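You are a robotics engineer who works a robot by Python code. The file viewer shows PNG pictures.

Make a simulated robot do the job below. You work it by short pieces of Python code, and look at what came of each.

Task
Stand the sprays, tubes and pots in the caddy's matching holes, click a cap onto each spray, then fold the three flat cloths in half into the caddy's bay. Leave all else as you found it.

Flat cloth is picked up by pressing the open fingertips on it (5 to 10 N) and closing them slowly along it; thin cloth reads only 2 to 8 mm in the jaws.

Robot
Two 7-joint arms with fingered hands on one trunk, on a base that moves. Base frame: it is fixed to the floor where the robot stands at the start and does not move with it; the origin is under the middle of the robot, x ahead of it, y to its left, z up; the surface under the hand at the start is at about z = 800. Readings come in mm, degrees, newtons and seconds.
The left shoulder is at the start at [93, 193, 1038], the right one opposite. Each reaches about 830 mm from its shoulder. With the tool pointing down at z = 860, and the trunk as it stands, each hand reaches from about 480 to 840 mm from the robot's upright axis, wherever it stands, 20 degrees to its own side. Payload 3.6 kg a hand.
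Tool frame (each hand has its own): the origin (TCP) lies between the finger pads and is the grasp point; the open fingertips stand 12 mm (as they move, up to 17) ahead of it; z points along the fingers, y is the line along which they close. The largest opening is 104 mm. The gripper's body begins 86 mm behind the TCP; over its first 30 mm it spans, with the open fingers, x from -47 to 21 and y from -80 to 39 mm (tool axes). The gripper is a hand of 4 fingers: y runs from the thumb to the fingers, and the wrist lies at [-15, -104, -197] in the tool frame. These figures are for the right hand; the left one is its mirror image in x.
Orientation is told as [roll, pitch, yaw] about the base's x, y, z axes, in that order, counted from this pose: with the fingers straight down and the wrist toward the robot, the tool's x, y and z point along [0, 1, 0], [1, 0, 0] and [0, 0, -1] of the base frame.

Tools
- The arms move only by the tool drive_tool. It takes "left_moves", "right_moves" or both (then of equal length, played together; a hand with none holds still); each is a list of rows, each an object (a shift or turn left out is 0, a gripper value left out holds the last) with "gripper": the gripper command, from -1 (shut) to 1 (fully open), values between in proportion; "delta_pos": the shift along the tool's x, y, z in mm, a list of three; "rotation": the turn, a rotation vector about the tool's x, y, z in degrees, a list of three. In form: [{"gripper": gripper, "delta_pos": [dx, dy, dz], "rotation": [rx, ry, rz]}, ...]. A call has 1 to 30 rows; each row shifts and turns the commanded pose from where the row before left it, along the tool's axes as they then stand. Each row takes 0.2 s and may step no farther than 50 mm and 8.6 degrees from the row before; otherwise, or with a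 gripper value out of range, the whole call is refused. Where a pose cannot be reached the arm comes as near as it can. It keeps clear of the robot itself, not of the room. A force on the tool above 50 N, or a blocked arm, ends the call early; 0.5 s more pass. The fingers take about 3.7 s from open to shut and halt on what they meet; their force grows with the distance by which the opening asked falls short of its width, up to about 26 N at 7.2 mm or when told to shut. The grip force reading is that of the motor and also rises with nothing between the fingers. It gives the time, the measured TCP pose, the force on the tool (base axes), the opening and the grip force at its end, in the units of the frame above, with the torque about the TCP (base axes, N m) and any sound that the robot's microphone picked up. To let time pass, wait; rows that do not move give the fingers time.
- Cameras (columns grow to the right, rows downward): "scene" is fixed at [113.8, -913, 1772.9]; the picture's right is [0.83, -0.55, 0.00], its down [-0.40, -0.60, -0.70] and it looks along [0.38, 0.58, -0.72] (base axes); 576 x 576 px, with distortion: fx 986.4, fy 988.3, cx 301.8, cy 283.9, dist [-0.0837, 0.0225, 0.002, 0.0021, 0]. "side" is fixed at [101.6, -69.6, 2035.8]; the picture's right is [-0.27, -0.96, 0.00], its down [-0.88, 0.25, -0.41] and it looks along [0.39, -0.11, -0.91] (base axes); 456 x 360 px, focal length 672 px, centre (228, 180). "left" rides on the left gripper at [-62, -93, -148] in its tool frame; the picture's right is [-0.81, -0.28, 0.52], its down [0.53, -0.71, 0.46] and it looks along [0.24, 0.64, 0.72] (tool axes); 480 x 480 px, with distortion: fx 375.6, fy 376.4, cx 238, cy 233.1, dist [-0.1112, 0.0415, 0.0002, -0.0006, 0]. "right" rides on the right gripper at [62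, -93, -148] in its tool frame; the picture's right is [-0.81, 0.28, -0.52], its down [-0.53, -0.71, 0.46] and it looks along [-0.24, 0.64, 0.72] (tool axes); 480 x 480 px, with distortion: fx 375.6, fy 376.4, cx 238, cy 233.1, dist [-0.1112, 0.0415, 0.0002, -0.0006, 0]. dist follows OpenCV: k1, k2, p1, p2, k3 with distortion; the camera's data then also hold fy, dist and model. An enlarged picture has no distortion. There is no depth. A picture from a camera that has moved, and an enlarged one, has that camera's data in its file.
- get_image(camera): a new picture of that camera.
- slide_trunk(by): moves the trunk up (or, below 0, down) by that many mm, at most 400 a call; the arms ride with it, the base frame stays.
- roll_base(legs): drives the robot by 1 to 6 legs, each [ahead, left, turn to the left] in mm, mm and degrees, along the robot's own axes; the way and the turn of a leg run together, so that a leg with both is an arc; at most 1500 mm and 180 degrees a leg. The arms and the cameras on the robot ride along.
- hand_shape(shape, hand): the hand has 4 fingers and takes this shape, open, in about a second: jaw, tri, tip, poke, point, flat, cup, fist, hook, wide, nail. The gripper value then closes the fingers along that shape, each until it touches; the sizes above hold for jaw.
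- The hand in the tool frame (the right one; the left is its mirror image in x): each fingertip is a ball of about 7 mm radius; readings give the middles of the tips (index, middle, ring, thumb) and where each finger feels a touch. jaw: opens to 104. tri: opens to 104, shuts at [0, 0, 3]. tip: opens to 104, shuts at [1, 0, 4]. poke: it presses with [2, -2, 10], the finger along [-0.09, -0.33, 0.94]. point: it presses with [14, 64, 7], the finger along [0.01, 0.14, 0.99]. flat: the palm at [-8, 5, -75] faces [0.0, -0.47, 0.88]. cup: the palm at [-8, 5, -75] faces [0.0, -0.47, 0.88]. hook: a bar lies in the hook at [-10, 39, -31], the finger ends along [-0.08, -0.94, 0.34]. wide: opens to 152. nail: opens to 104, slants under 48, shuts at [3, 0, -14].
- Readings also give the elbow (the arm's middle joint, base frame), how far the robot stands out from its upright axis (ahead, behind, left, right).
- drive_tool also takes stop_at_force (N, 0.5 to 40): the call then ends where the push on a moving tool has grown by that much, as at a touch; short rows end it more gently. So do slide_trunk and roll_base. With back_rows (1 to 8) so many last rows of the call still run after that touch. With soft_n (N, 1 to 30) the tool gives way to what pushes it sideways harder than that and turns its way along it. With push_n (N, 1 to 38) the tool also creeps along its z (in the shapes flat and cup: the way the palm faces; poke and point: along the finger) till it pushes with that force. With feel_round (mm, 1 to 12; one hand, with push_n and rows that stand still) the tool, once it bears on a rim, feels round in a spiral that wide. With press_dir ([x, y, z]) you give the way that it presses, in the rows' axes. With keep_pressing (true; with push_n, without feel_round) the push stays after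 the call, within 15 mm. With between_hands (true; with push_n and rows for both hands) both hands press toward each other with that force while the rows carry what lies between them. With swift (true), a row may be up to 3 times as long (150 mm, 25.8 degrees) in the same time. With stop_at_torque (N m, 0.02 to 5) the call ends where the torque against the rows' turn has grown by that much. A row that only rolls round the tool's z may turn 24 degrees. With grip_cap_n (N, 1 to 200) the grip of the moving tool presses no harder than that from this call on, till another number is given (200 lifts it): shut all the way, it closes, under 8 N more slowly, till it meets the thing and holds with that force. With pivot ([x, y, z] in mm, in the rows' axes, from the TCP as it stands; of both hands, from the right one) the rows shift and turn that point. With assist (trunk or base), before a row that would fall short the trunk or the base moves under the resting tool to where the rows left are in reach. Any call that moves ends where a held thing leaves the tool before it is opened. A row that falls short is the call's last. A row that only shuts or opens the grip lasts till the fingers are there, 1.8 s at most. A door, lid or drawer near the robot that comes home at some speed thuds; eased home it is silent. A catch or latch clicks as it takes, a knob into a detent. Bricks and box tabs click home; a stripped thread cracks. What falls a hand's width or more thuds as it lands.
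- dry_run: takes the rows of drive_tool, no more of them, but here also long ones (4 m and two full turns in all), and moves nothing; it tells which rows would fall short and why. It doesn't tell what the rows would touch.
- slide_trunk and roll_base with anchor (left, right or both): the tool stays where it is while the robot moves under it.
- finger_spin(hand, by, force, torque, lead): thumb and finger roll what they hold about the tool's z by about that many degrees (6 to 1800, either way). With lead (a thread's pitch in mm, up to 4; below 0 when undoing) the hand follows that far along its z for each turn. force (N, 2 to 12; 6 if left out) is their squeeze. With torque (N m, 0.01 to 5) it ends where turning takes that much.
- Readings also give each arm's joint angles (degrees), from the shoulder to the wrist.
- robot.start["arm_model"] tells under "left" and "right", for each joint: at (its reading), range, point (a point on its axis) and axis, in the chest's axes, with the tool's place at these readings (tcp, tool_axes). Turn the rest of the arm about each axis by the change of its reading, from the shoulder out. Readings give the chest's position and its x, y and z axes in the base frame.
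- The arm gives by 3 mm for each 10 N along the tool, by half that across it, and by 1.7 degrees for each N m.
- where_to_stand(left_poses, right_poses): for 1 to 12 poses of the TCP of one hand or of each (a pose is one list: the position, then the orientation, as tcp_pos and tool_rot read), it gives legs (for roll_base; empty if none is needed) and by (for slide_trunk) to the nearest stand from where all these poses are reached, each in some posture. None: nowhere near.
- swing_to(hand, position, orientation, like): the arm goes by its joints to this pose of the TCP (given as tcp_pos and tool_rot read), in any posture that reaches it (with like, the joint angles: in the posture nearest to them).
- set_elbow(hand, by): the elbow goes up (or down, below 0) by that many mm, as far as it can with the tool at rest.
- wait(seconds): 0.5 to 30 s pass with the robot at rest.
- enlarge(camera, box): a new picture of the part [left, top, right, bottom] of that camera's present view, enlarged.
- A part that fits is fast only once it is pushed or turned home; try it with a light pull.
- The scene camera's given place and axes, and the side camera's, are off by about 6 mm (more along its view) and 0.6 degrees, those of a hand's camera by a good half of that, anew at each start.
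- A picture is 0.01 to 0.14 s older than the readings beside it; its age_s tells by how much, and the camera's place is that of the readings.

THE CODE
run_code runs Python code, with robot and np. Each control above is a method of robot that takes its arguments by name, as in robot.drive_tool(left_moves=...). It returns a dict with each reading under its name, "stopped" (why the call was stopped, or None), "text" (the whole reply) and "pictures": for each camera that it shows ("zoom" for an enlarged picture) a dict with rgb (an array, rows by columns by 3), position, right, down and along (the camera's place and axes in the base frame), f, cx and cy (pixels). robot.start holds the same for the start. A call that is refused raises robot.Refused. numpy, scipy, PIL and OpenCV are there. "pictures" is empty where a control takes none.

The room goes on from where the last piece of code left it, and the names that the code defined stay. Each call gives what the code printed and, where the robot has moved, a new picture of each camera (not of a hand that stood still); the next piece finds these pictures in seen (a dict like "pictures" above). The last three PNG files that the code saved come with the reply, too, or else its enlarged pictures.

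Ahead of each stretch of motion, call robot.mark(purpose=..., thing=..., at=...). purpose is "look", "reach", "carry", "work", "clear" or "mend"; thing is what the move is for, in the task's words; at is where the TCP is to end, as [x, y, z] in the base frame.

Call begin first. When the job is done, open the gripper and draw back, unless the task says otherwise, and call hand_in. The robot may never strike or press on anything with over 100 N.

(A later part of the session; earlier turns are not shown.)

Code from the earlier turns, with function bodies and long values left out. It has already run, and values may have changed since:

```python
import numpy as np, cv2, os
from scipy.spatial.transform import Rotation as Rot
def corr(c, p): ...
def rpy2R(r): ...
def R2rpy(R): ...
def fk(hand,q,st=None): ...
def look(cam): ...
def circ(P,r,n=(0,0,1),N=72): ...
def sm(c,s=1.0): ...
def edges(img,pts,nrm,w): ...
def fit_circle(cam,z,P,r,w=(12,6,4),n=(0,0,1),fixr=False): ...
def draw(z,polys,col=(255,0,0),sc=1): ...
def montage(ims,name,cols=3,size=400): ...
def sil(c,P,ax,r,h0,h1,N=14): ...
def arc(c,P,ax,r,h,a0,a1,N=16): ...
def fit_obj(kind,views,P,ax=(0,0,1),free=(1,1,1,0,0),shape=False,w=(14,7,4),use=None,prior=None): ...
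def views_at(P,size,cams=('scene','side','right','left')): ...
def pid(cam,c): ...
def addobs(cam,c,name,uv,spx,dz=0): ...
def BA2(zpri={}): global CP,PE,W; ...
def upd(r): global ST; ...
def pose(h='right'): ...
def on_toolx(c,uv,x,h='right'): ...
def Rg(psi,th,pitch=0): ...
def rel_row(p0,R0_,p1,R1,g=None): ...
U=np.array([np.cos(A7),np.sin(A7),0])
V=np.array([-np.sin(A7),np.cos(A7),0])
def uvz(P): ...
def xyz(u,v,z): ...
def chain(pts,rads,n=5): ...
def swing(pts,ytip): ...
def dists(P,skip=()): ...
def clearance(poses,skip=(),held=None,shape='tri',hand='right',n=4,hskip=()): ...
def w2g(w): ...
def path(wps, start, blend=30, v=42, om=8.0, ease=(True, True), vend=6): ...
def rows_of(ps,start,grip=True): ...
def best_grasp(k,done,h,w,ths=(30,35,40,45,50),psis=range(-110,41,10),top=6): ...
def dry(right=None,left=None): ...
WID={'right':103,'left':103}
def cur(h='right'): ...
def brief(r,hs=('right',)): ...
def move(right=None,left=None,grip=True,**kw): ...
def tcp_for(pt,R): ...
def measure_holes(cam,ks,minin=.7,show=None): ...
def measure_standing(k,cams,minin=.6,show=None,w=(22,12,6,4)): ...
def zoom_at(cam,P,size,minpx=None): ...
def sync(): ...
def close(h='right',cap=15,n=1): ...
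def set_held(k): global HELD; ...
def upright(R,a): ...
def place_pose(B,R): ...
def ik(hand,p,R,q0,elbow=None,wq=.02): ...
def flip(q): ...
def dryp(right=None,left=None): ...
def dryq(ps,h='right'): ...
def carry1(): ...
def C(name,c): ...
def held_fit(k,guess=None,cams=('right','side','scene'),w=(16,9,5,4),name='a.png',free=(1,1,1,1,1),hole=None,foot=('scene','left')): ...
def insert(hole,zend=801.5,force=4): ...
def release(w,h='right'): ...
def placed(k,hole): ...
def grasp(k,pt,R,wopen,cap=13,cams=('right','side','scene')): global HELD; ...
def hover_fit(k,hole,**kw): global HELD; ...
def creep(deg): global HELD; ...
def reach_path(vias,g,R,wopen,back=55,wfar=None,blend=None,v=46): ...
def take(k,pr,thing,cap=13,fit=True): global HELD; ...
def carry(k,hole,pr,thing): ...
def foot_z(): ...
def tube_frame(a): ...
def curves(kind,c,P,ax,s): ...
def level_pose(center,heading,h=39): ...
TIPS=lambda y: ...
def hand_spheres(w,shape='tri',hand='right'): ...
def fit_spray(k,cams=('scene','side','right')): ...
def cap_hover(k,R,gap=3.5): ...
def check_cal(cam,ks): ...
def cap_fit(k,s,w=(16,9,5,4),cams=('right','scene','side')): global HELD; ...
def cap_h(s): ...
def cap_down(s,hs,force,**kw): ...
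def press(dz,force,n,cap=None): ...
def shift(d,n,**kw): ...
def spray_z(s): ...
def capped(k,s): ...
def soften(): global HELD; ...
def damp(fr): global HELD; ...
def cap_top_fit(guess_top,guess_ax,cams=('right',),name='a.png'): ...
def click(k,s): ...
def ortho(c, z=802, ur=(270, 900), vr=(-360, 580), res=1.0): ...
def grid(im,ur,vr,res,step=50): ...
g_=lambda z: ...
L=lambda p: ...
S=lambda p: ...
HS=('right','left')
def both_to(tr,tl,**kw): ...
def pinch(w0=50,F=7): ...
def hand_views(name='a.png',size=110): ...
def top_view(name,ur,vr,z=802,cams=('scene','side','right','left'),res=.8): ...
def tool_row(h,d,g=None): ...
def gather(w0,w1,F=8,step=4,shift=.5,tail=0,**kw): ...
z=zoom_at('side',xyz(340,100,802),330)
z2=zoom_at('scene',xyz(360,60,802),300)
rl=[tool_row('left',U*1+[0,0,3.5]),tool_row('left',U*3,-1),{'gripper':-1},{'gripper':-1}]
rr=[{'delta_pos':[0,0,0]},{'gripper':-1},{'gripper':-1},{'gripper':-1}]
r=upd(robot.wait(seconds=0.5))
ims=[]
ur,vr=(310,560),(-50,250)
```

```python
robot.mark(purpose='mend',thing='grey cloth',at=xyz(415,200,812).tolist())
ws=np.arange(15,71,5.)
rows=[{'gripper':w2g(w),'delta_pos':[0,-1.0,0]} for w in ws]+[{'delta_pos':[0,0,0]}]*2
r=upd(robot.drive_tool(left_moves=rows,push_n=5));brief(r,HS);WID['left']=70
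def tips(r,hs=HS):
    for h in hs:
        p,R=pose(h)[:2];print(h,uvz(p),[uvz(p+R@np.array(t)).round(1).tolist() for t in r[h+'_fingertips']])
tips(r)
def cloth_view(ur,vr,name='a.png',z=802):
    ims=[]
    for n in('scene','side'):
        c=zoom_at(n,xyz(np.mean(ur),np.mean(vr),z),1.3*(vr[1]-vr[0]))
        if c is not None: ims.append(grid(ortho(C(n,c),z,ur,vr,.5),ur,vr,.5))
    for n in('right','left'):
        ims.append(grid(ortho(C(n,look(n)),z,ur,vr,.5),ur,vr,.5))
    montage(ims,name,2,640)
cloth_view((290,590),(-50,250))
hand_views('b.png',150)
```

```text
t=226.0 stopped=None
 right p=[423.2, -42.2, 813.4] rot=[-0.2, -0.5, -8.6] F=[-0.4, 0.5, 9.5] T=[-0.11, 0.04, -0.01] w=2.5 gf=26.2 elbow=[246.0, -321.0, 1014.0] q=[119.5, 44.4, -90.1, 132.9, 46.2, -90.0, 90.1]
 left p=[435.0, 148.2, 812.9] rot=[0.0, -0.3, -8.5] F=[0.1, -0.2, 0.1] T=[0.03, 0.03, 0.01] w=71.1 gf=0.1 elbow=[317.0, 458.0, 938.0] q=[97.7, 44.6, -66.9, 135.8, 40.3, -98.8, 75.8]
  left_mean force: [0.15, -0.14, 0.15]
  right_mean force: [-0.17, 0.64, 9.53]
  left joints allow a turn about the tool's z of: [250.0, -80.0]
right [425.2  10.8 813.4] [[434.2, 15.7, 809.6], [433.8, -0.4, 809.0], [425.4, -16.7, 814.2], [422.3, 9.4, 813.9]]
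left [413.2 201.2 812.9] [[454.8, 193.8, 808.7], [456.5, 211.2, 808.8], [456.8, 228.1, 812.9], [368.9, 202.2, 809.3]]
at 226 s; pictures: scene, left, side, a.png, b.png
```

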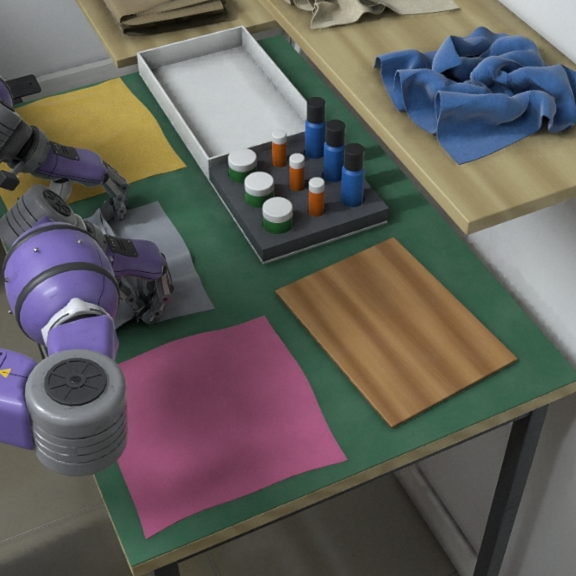

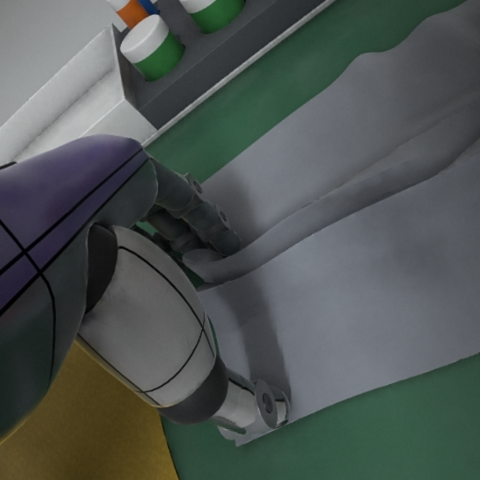

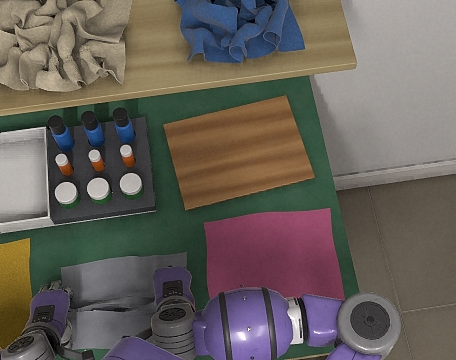

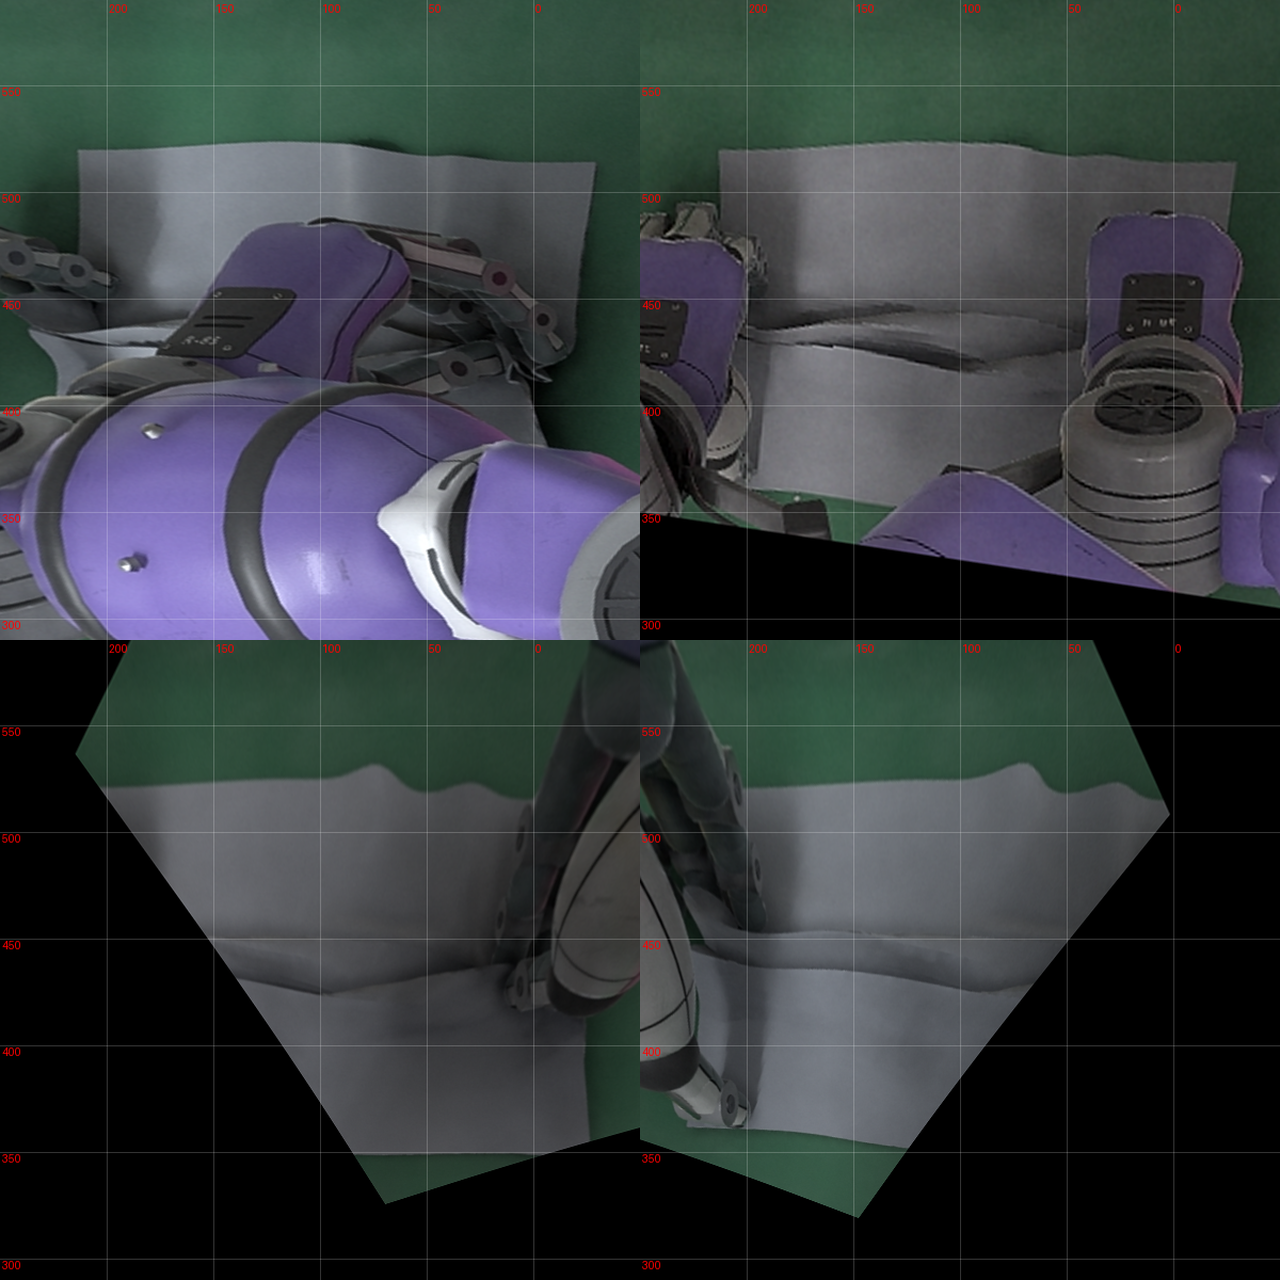

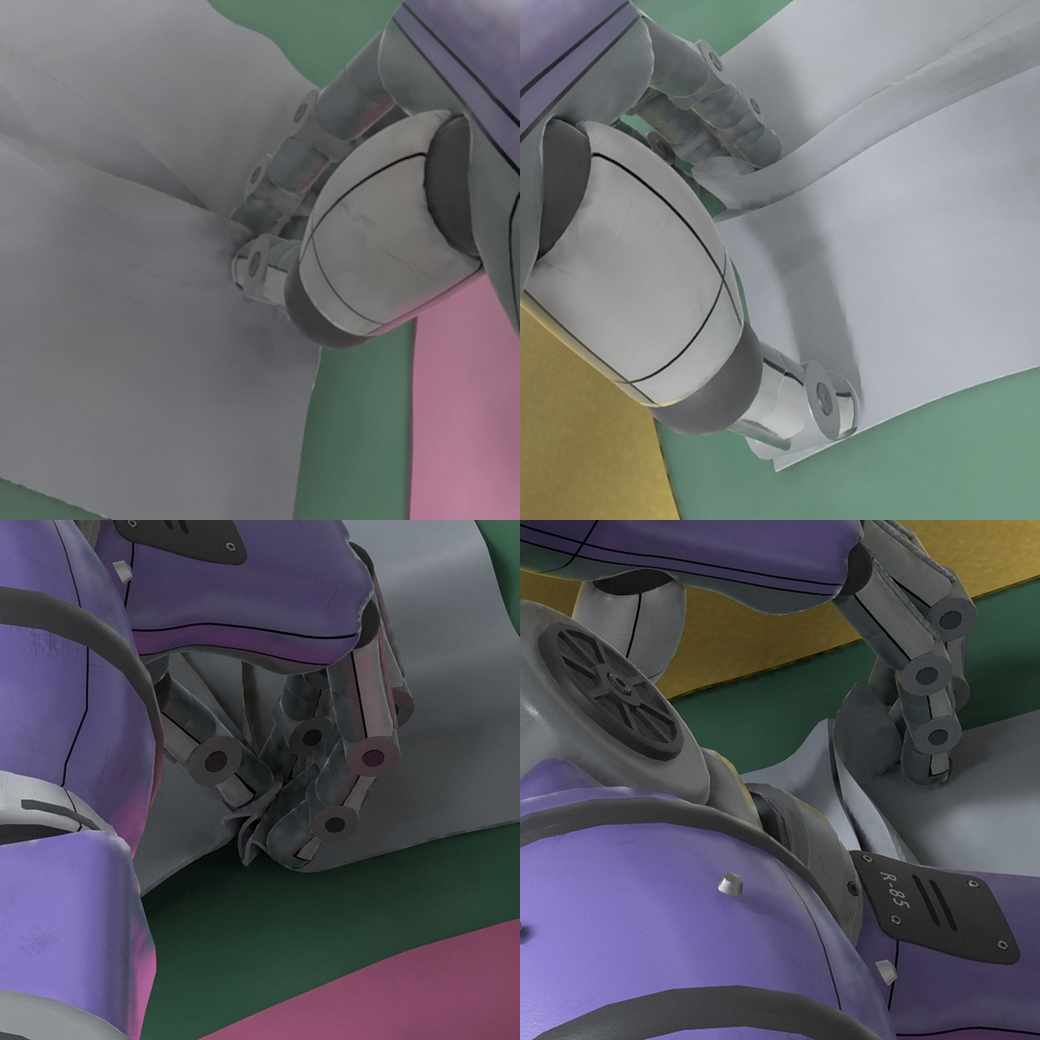

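```python
robot.mark(purpose='mend',thing='grey cloth',at=xyz(436,196,812).tolist())
rl=[tool_row('left',U*3-V*1+[0,0,3],w2g(65))]+[tool_row('left',U*3.3-V*.7,w2g(w)) for w in(60,55,50,45,40,35)]+[tool_row('left',[0,0,-2])]
r=upd(robot.drive_tool(left_moves=rl))
still=[{'delta_pos':[0,0,0]}]
r=upd(robot.drive_tool(left_moves=still*7,push_n=8));brief(r,('left',));tips(r)
ws=np.arange(8,104,5.)
rr=[{'gripper':w2g(min(w+4,88))} for w in ws]+still*2
rl=[{'gripper':w2g(np.interp(i,[0,len(ws)-1],[39,103]))} for i in range(len(ws))]+still*2
r=upd(robot.drive_tool(right_moves=rr,left_moves=rl));brief(r,HS);tips(r)
WID.update(right=88,left=103)
cloth_view((290,590),(-50,250))
hand_views('b.png',170)
```

```text
t=229.7 stopped=None
 left p=[457.5, 139.7, 812.5] rot=[-0.1, -0.4, -8.4] F=[-0.3, 0.5, 10.0] T=[0.1, 0.2, 0.06] w=33.3 gf=0.0 elbow=[323.0, 449.0, 937.0] q=[98.3, 42.5, -66.5, 130.6, 40.0, -97.0, 73.2]
  left_mean force: [-0.06, 0.16, 7.21]
  right_mean force: [0.35, 0.6, 9.16]
  left joints allow a turn about the tool's z of: [240.0, -90.0]
right [425.   10.8 813.4] [[434.0, 15.6, 809.6], [433.6, -0.5, 809.0], [425.2, -16.7, 814.2], [422.1, 9.4, 813.9]]
left [436.6 195.6 812.5] [[460.0, 189.7, 808.4], [462.0, 205.9, 807.8], [463.2, 222.7, 812.5], [410.6, 195.7, 807.2]]
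t=240.3 stopped=None
 right p=[424.0, -42.2, 815.1] rot=[-0.2, -0.5, -8.6] F=[0.1, -0.1, 0.3] T=[0.0, 0.05, 0.0] w=87.4 gf=0.1 elbow=[246.0, -321.0, 1015.0] q=[119.6, 44.3, -89.8, 132.9, 46.4, -90.2, 90.0]
 left p=[458.3, 139.4, 812.8] rot=[0.0, -0.3, -8.5] F=[0.1, -0.1, 0.1] T=[0.02, 0.02, 0.0] w=96.9 gf=0.1 elbow=[324.0, 448.0, 937.0] q=[98.3, 42.4, -66.4, 130.5, 40.2, -97.1, 73.0]
  left_mean force: [-0.03, -0.04, 0.16]
  right_mean force: [0.08, -0.07, 0.35]
  left joints allow a turn about the tool's z of: [240.0, -90.0]
  right joints allow a turn about the tool's z of: [80.0, -250.0]
right [426.   10.9 815.1] [[477.2, 15.2, 811.1], [476.0, -1.2, 811.9], [476.9, -18.2, 814.6], [374.1, 11.0, 811.6]]
left [437.4 195.4 812.8] [[495.5, 188.5, 809.9], [497.6, 204.4, 809.0], [497.5, 221.3, 813.5], [378.5, 196.9, 811.2]]
at 244 s; pictures: scene, right, left, side, a.png, b.png
```

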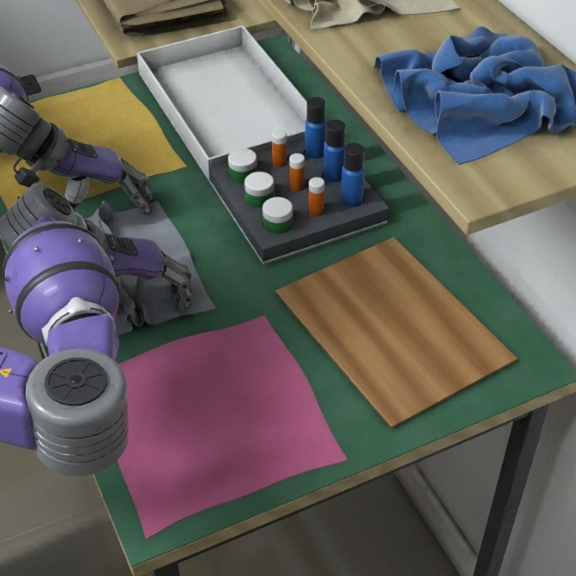

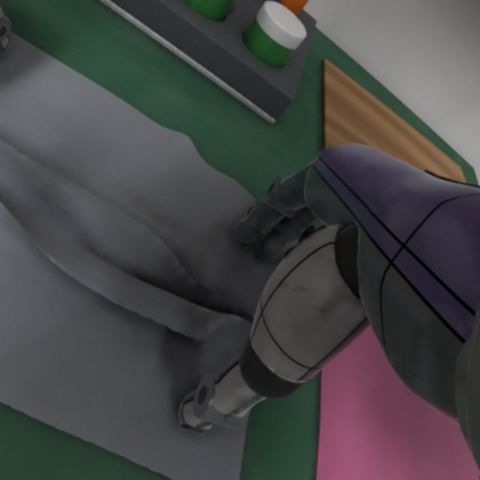

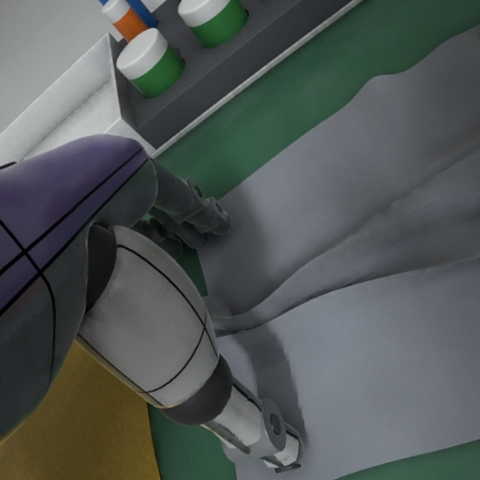

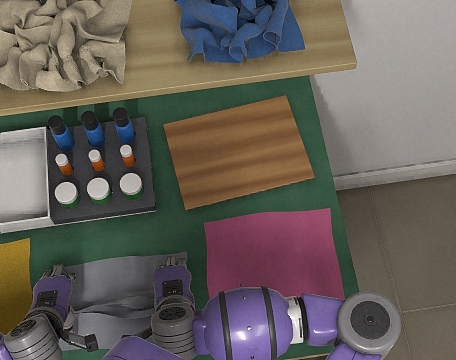

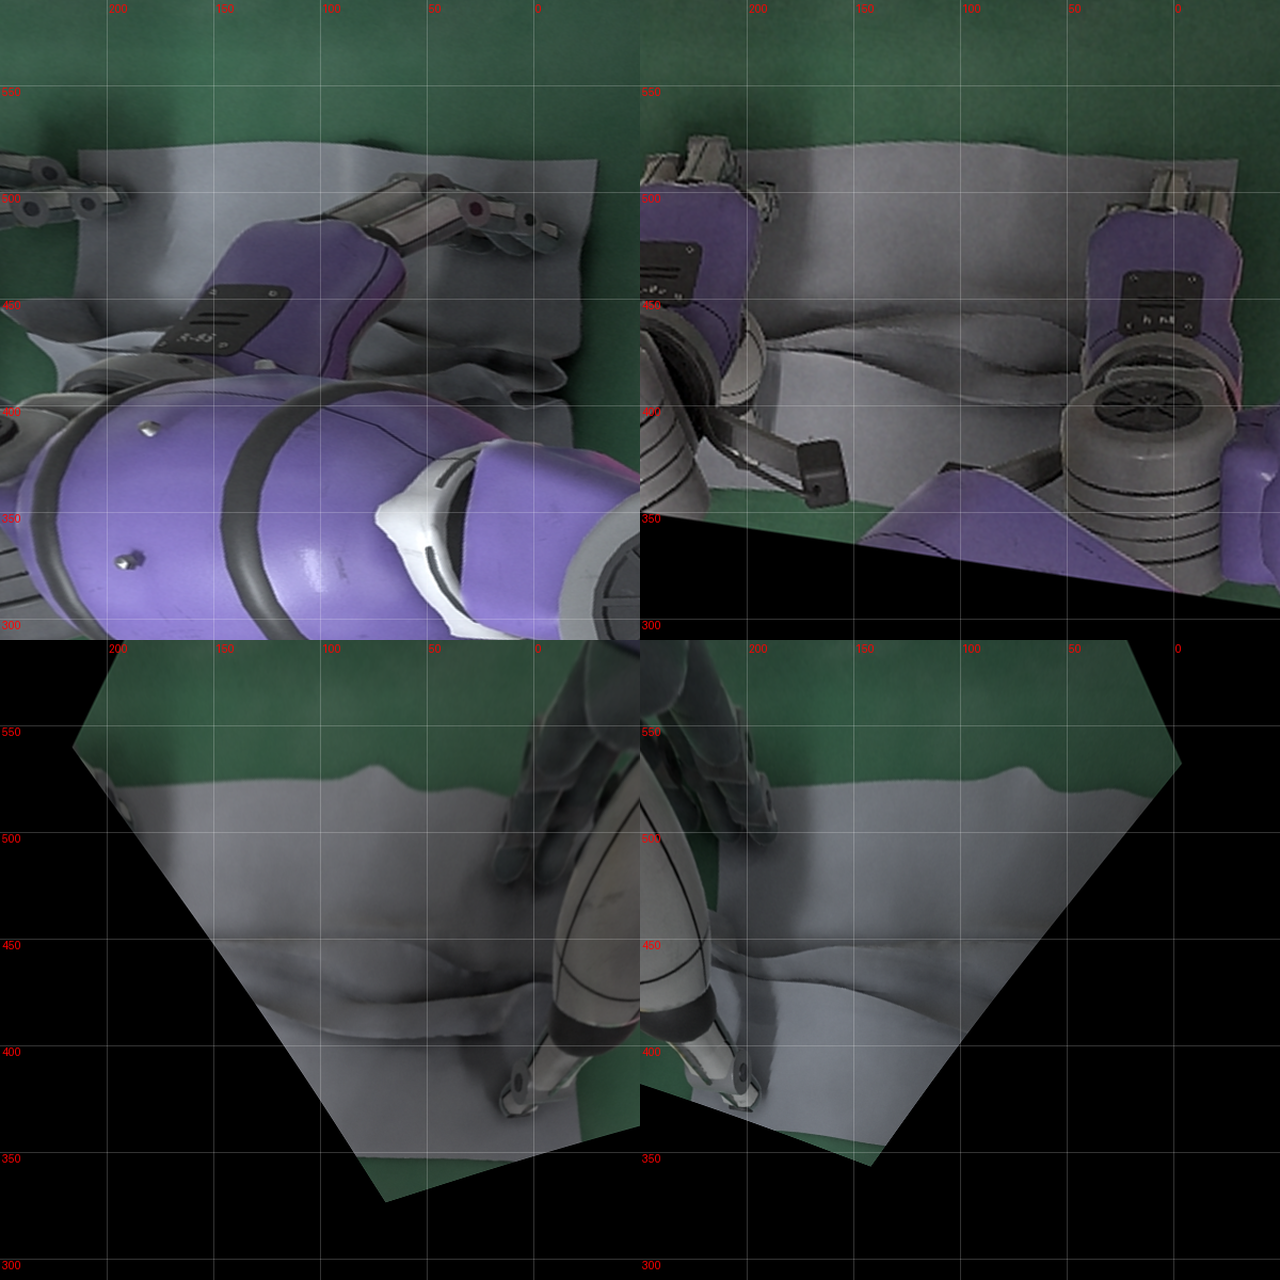

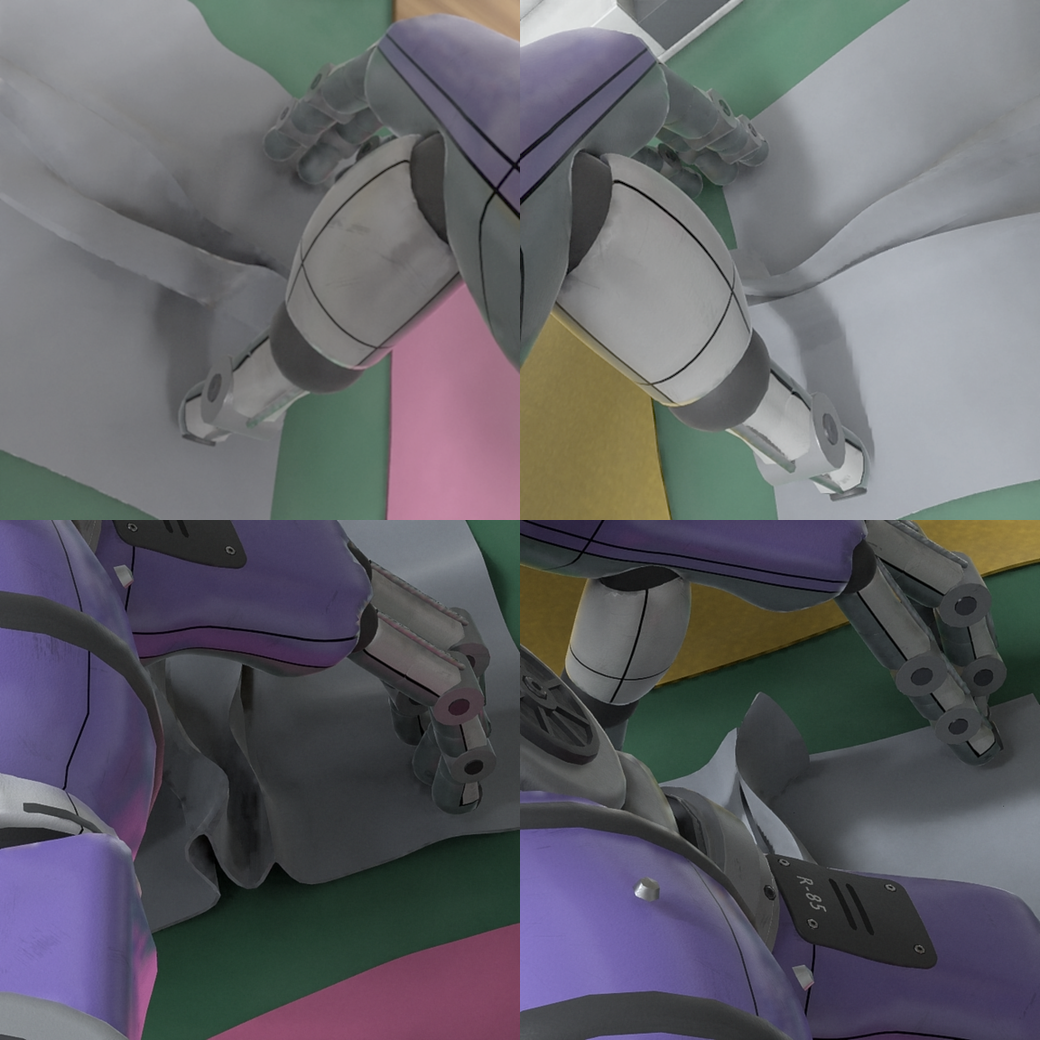

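```python
def seq_rows(h,steps):
    # steps: list of (d_base, pitch_deg about tool x, width or None)
    R=pose(h)[1];rows=[]
    for d,th,w in steps:
        row={'delta_pos':(R.T@np.array(d,float)).tolist()}
        if th: row['rotation']=[th,0,0];R=R@Rot.from_rotvec([np.radians(th),0,0]).as_matrix()
        if w is not None: row['gripper']=w2g(w) if w>0 else -1
        rows.append(row)
    return rows
Z0=np.zeros(3)
def steps(a,b): return [(Z0,-3.5,None)]+[(Z0,0,None)]*4+[(-U*a/5,0,None)]*5+[(Z0,3.5,None)]*2+[(Z0,0,None)]*3+[(U*b/8,0,None)]*8
robot.mark(purpose='mend',thing='grey cloth',at=xyz(452,11,815).tolist())
r=upd(robot.drive_tool(right_moves=seq_rows('right',steps(32,58)),left_moves=seq_rows('left',steps(40,54)),push_n=7));brief(r,HS);tips(r)
cloth_view((290,590),(-50,250))
hand_views('b.png',170)
```

```text
t=250.1 stopped=None
 right p=[448.4, -45.6, 814.6] rot=[-0.1, 2.4, -8.6] F=[-4.1, 0.5, 7.3] T=[-0.15, -0.3, -0.06] w=91.0 gf=0.1 elbow=[250.0, -316.0, 1009.0] q=[117.9, 43.1, -86.3, 125.4, 50.0, -88.0, 83.6]
 left p=[470.4, 138.0, 813.2] rot=[0.2, 2.3, -8.5] F=[-2.5, -0.5, 5.4] T=[0.03, -0.29, 0.01] w=103.6 gf=0.1 elbow=[328.0, 440.0, 933.0] q=[97.9, 40.5, -63.9, 125.8, 42.7, -97.4, 69.2]
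  left joints allow a turn about the tool's z of: [230.0, -100.0]
  right joints allow a turn about the tool's z of: [100.0, -230.0]
right [450.6  10.6 814.6] [[501.6, 14.9, 808.1], [505.0, -2.6, 808.7], [501.5, -18.5, 811.5], [397.8, 12.1, 813.1]]
left [449.6 195.5 813.2] [[507.4, 188.6, 807.6], [512.8, 204.7, 807.7], [509.7, 221.4, 811.3], [390.7, 197.5, 813.6]]
at 250 s; pictures: scene, right, left, side, a.png, b.png
```

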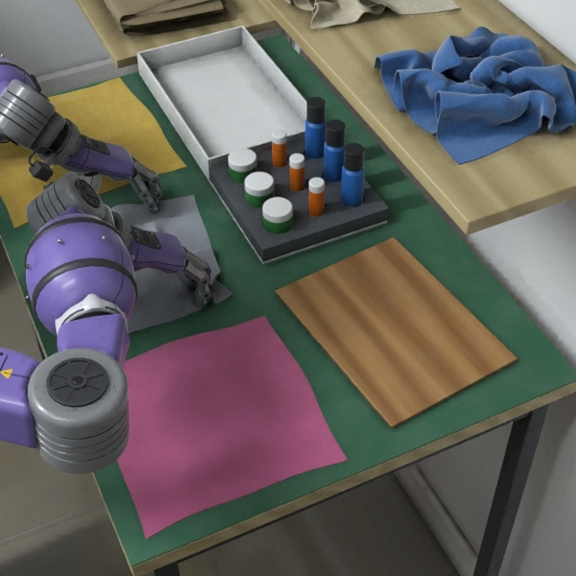

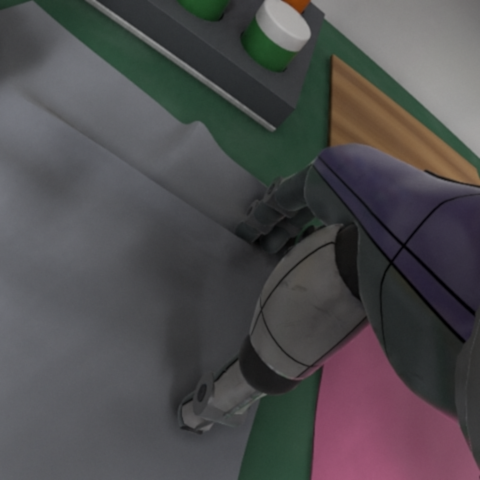

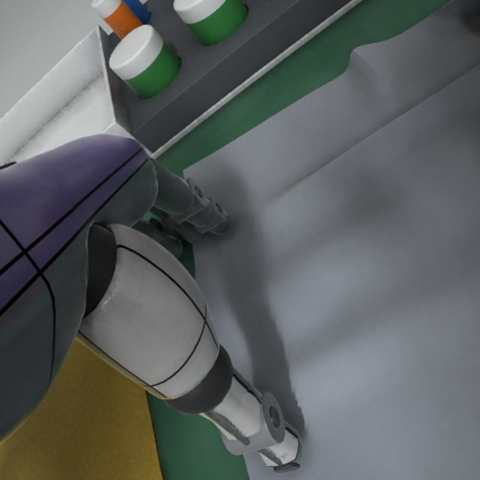

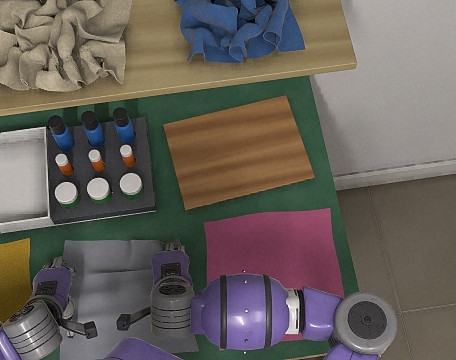

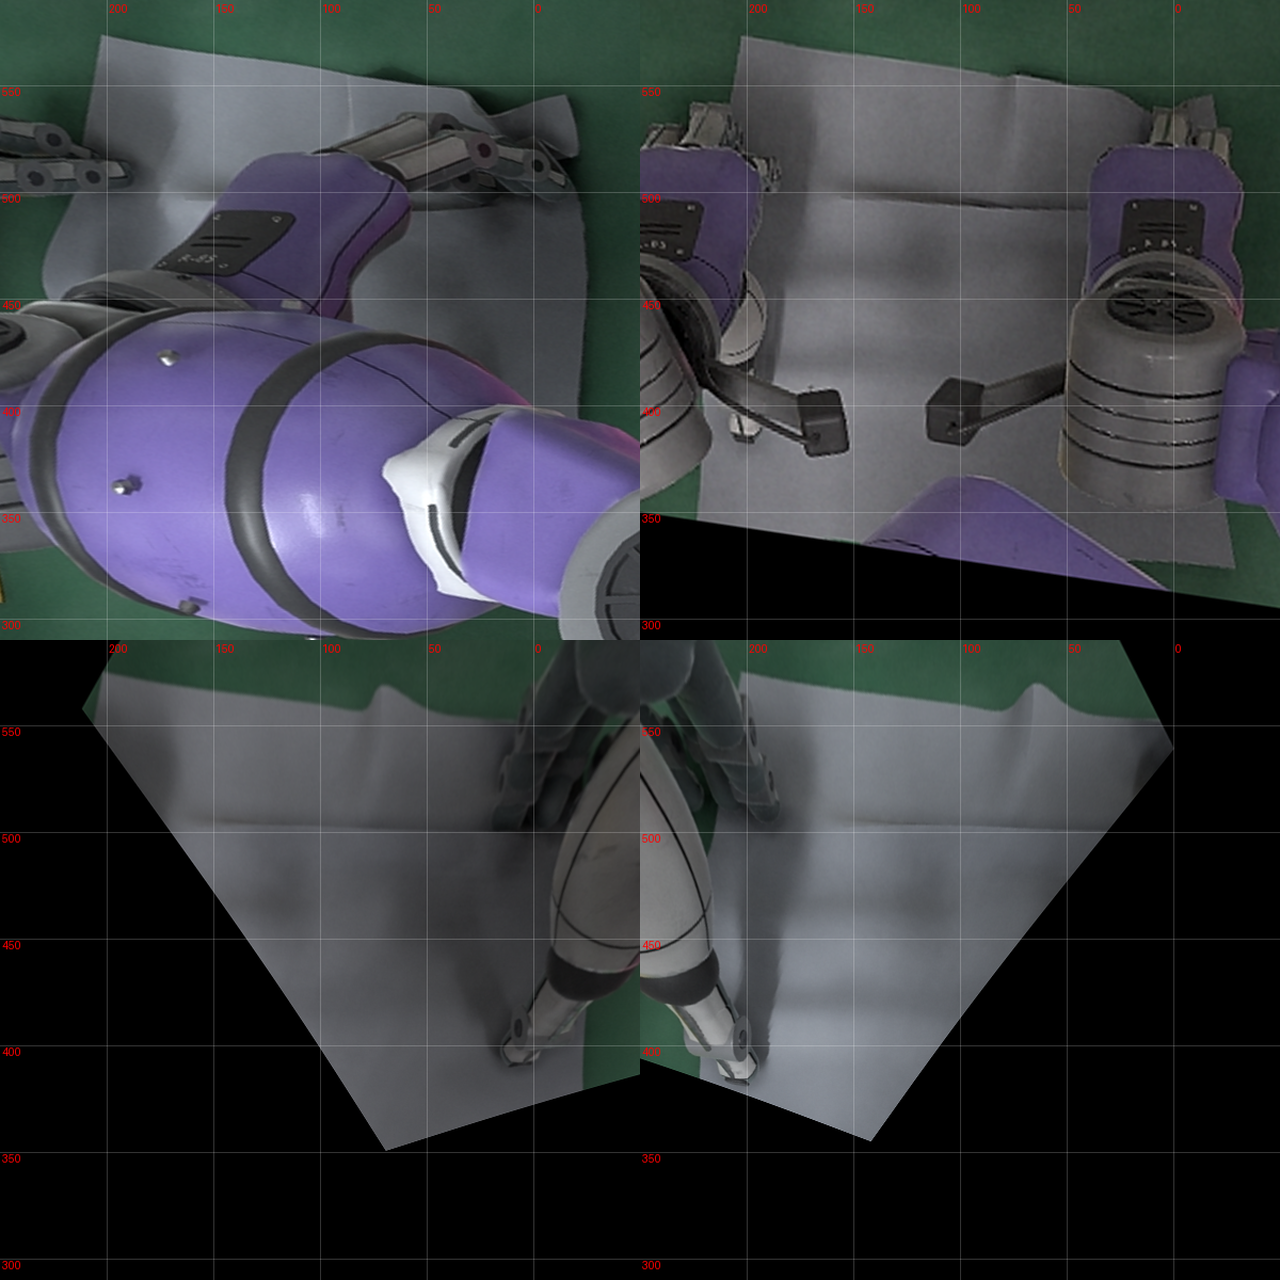

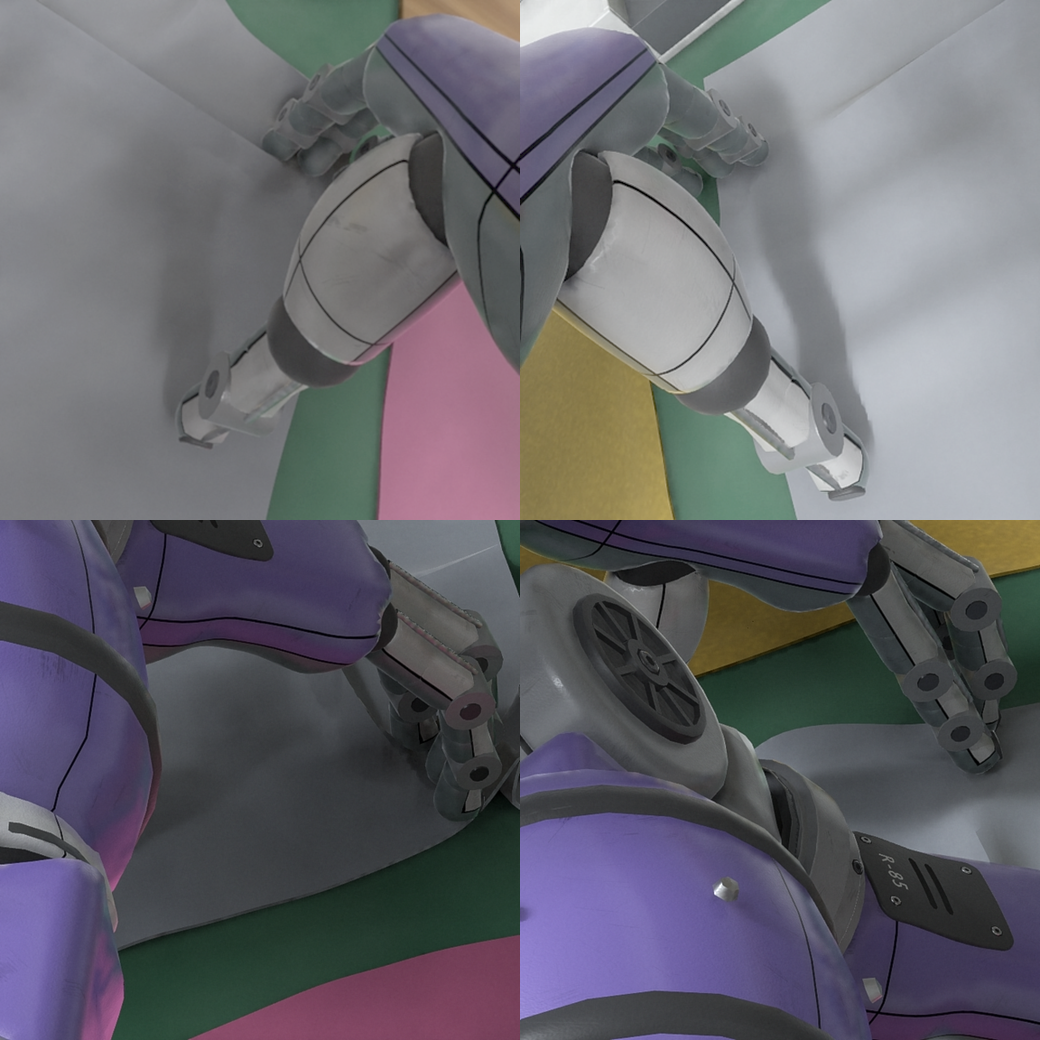

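```python
robot.mark(purpose='reach',thing='grey cloth',at=xyz(436,9,812).tolist())
Rq=Rg(-8.0,0)
a,b=both_to([(xyz(447,10,818.5),Rq,90),(xyz(436,9,817),Rq,90),(xyz(436,9,813),Rq,90)],[(xyz(446,196,818),Rq,97),(xyz(434,197,817),Rq,90),(xyz(434,197,813),Rq,90)],blend=4,v=10,vend=3)
print(len(a))
r=move(a,b)
robot.mark(purpose='work',thing='grey cloth',at=xyz(421,9,812).tolist())
def gather2(w0=90,w1=60,F=8,step=3.75,shift=.5,pre=5):
    ws=np.linspace(w0,w1,int(round((w0-w1)/step))+1)
    rows=[{'delta_pos':[0,0,0]}]*pre+[{'gripper':w2g(w),'delta_pos':[0,-shift*(a-w),0]} for a,w in zip(ws[:-1],ws[1:])]+[{'delta_pos':[0,0,-.1]},{'gripper':w2g(w1+8),'delta_pos':[0,0,-2]}]
    r=upd(robot.drive_tool(right_moves=rows,left_moves=rows,push_n=F));brief(r,HS);tips(r)
    up={h+'_moves':[{'delta_pos':[0,0,-3.5]},{'delta_pos':[0,0,-2.5]}] for h in HS}
    r=upd(robot.drive_tool(**up));brief(r,HS);tips(r)
    for h in HS: WID[h]=w1+8
    return r
r=gather2()
cloth_view((290,590),(-50,250))
hand_views('b.png',170)
```

```text
4
t=251.5 stopped=None
 right p=[436.4, -45.7, 811.8] rot=[0.1, 0.2, -7.9] F=[2.8, 0.2, 4.1] T=[-0.05, -0.22, 0.07] w=92.7 gf=2.6 elbow=[243.0, -322.0, 1005.0] q=[116.8, 44.7, -86.8, 129.9, 46.4, -88.8, 85.7]
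 left p=[457.6, 141.1, 812.1] rot=[-0.4, 0.5, -8.1] F=[1.0, -0.4, 4.1] T=[-0.01, -0.22, -0.03] w=94.6 gf=8.7 elbow=[321.0, 447.0, 929.0] q=[96.3, 42.0, -63.9, 130.3, 40.3, -98.1, 71.8]
  left joints allow a turn about the tool's z of: [240.0, -90.0]
  right joints allow a turn about the tool's z of: [90.0, -240.0]
t=255.2 stopped=None
 right p=[418.5, -42.8, 812.2] rot=[0.0, 0.6, -8.0] F=[-3.2, 0.8, 4.5] T=[-0.11, -0.15, -0.05] w=67.5 gf=0.0 elbow=[242.0, -323.0, 1003.0] q=[116.3, 45.0, -86.6, 133.2, 46.5, -91.0, 87.8]
 left p=[440.1, 143.6, 812.3] rot=[-0.3, 0.5, -8.1] F=[-3.4, 0.7, 5.8] T=[-0.01, -0.15, -0.01] w=68.9 gf=0.2 elbow=[318.0, 450.0, 927.0] q=[95.4, 42.6, -63.8, 133.8, 40.0, -100.1, 73.7]
  left joints allow a turn about the tool's z of: [240.0, -90.0]
  right joints allow a turn about the tool's z of: [90.0, -240.0]
right [420.6   9.6 812.2] [[466.5, 14.4, 808.9], [462.5, -2.2, 809.0], [461.2, -19.9, 811.8], [378.1, 10.1, 809.6]]
left [418.8 197.3 812.3] [[462.1, 191.7, 808.7], [460.0, 207.2, 807.5], [460.3, 223.6, 812.3], [376.0, 198.2, 809.8]]
t=256.3 stopped=None
 right p=[419.9, -43.2, 816.2] rot=[0.1, 0.9, -8.0] F=[-0.3, -0.1, 0.0] T=[0.01, -0.03, -0.01] w=68.6 gf=0.0 elbow=[242.0, -323.0, 1005.0] q=[116.8, 45.0, -85.9, 133.0, 47.6, -91.3, 87.4]
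 left p=[441.4, 143.9, 815.5] rot=[-0.3, 1.0, -8.1] F=[-0.1, -0.4, -0.1] T=[0.05, -0.02, 0.02] w=69.4 gf=0.0 elbow=[319.0, 450.0, 929.0] q=[95.9, 42.5, -63.3, 133.6, 41.1, -100.5, 73.5]
  left joints allow a turn about the tool's z of: [240.0, -90.0]
  right joints allow a turn about the tool's z of: [90.0, -240.0]
right [422.    9.4 816.2] [[463.3, 14.7, 811.2], [465.9, -2.0, 811.8], [463.4, -19.1, 816.0], [379.6, 9.8, 813.9]]
left [420.1 197.7 815.5] [[462.0, 191.3, 810.4], [464.8, 207.2, 810.5], [461.6, 224.0, 815.1], [377.2, 198.6, 813.3]]
at 256 s; pictures: scene, right, left, side, a.png, b.png
```

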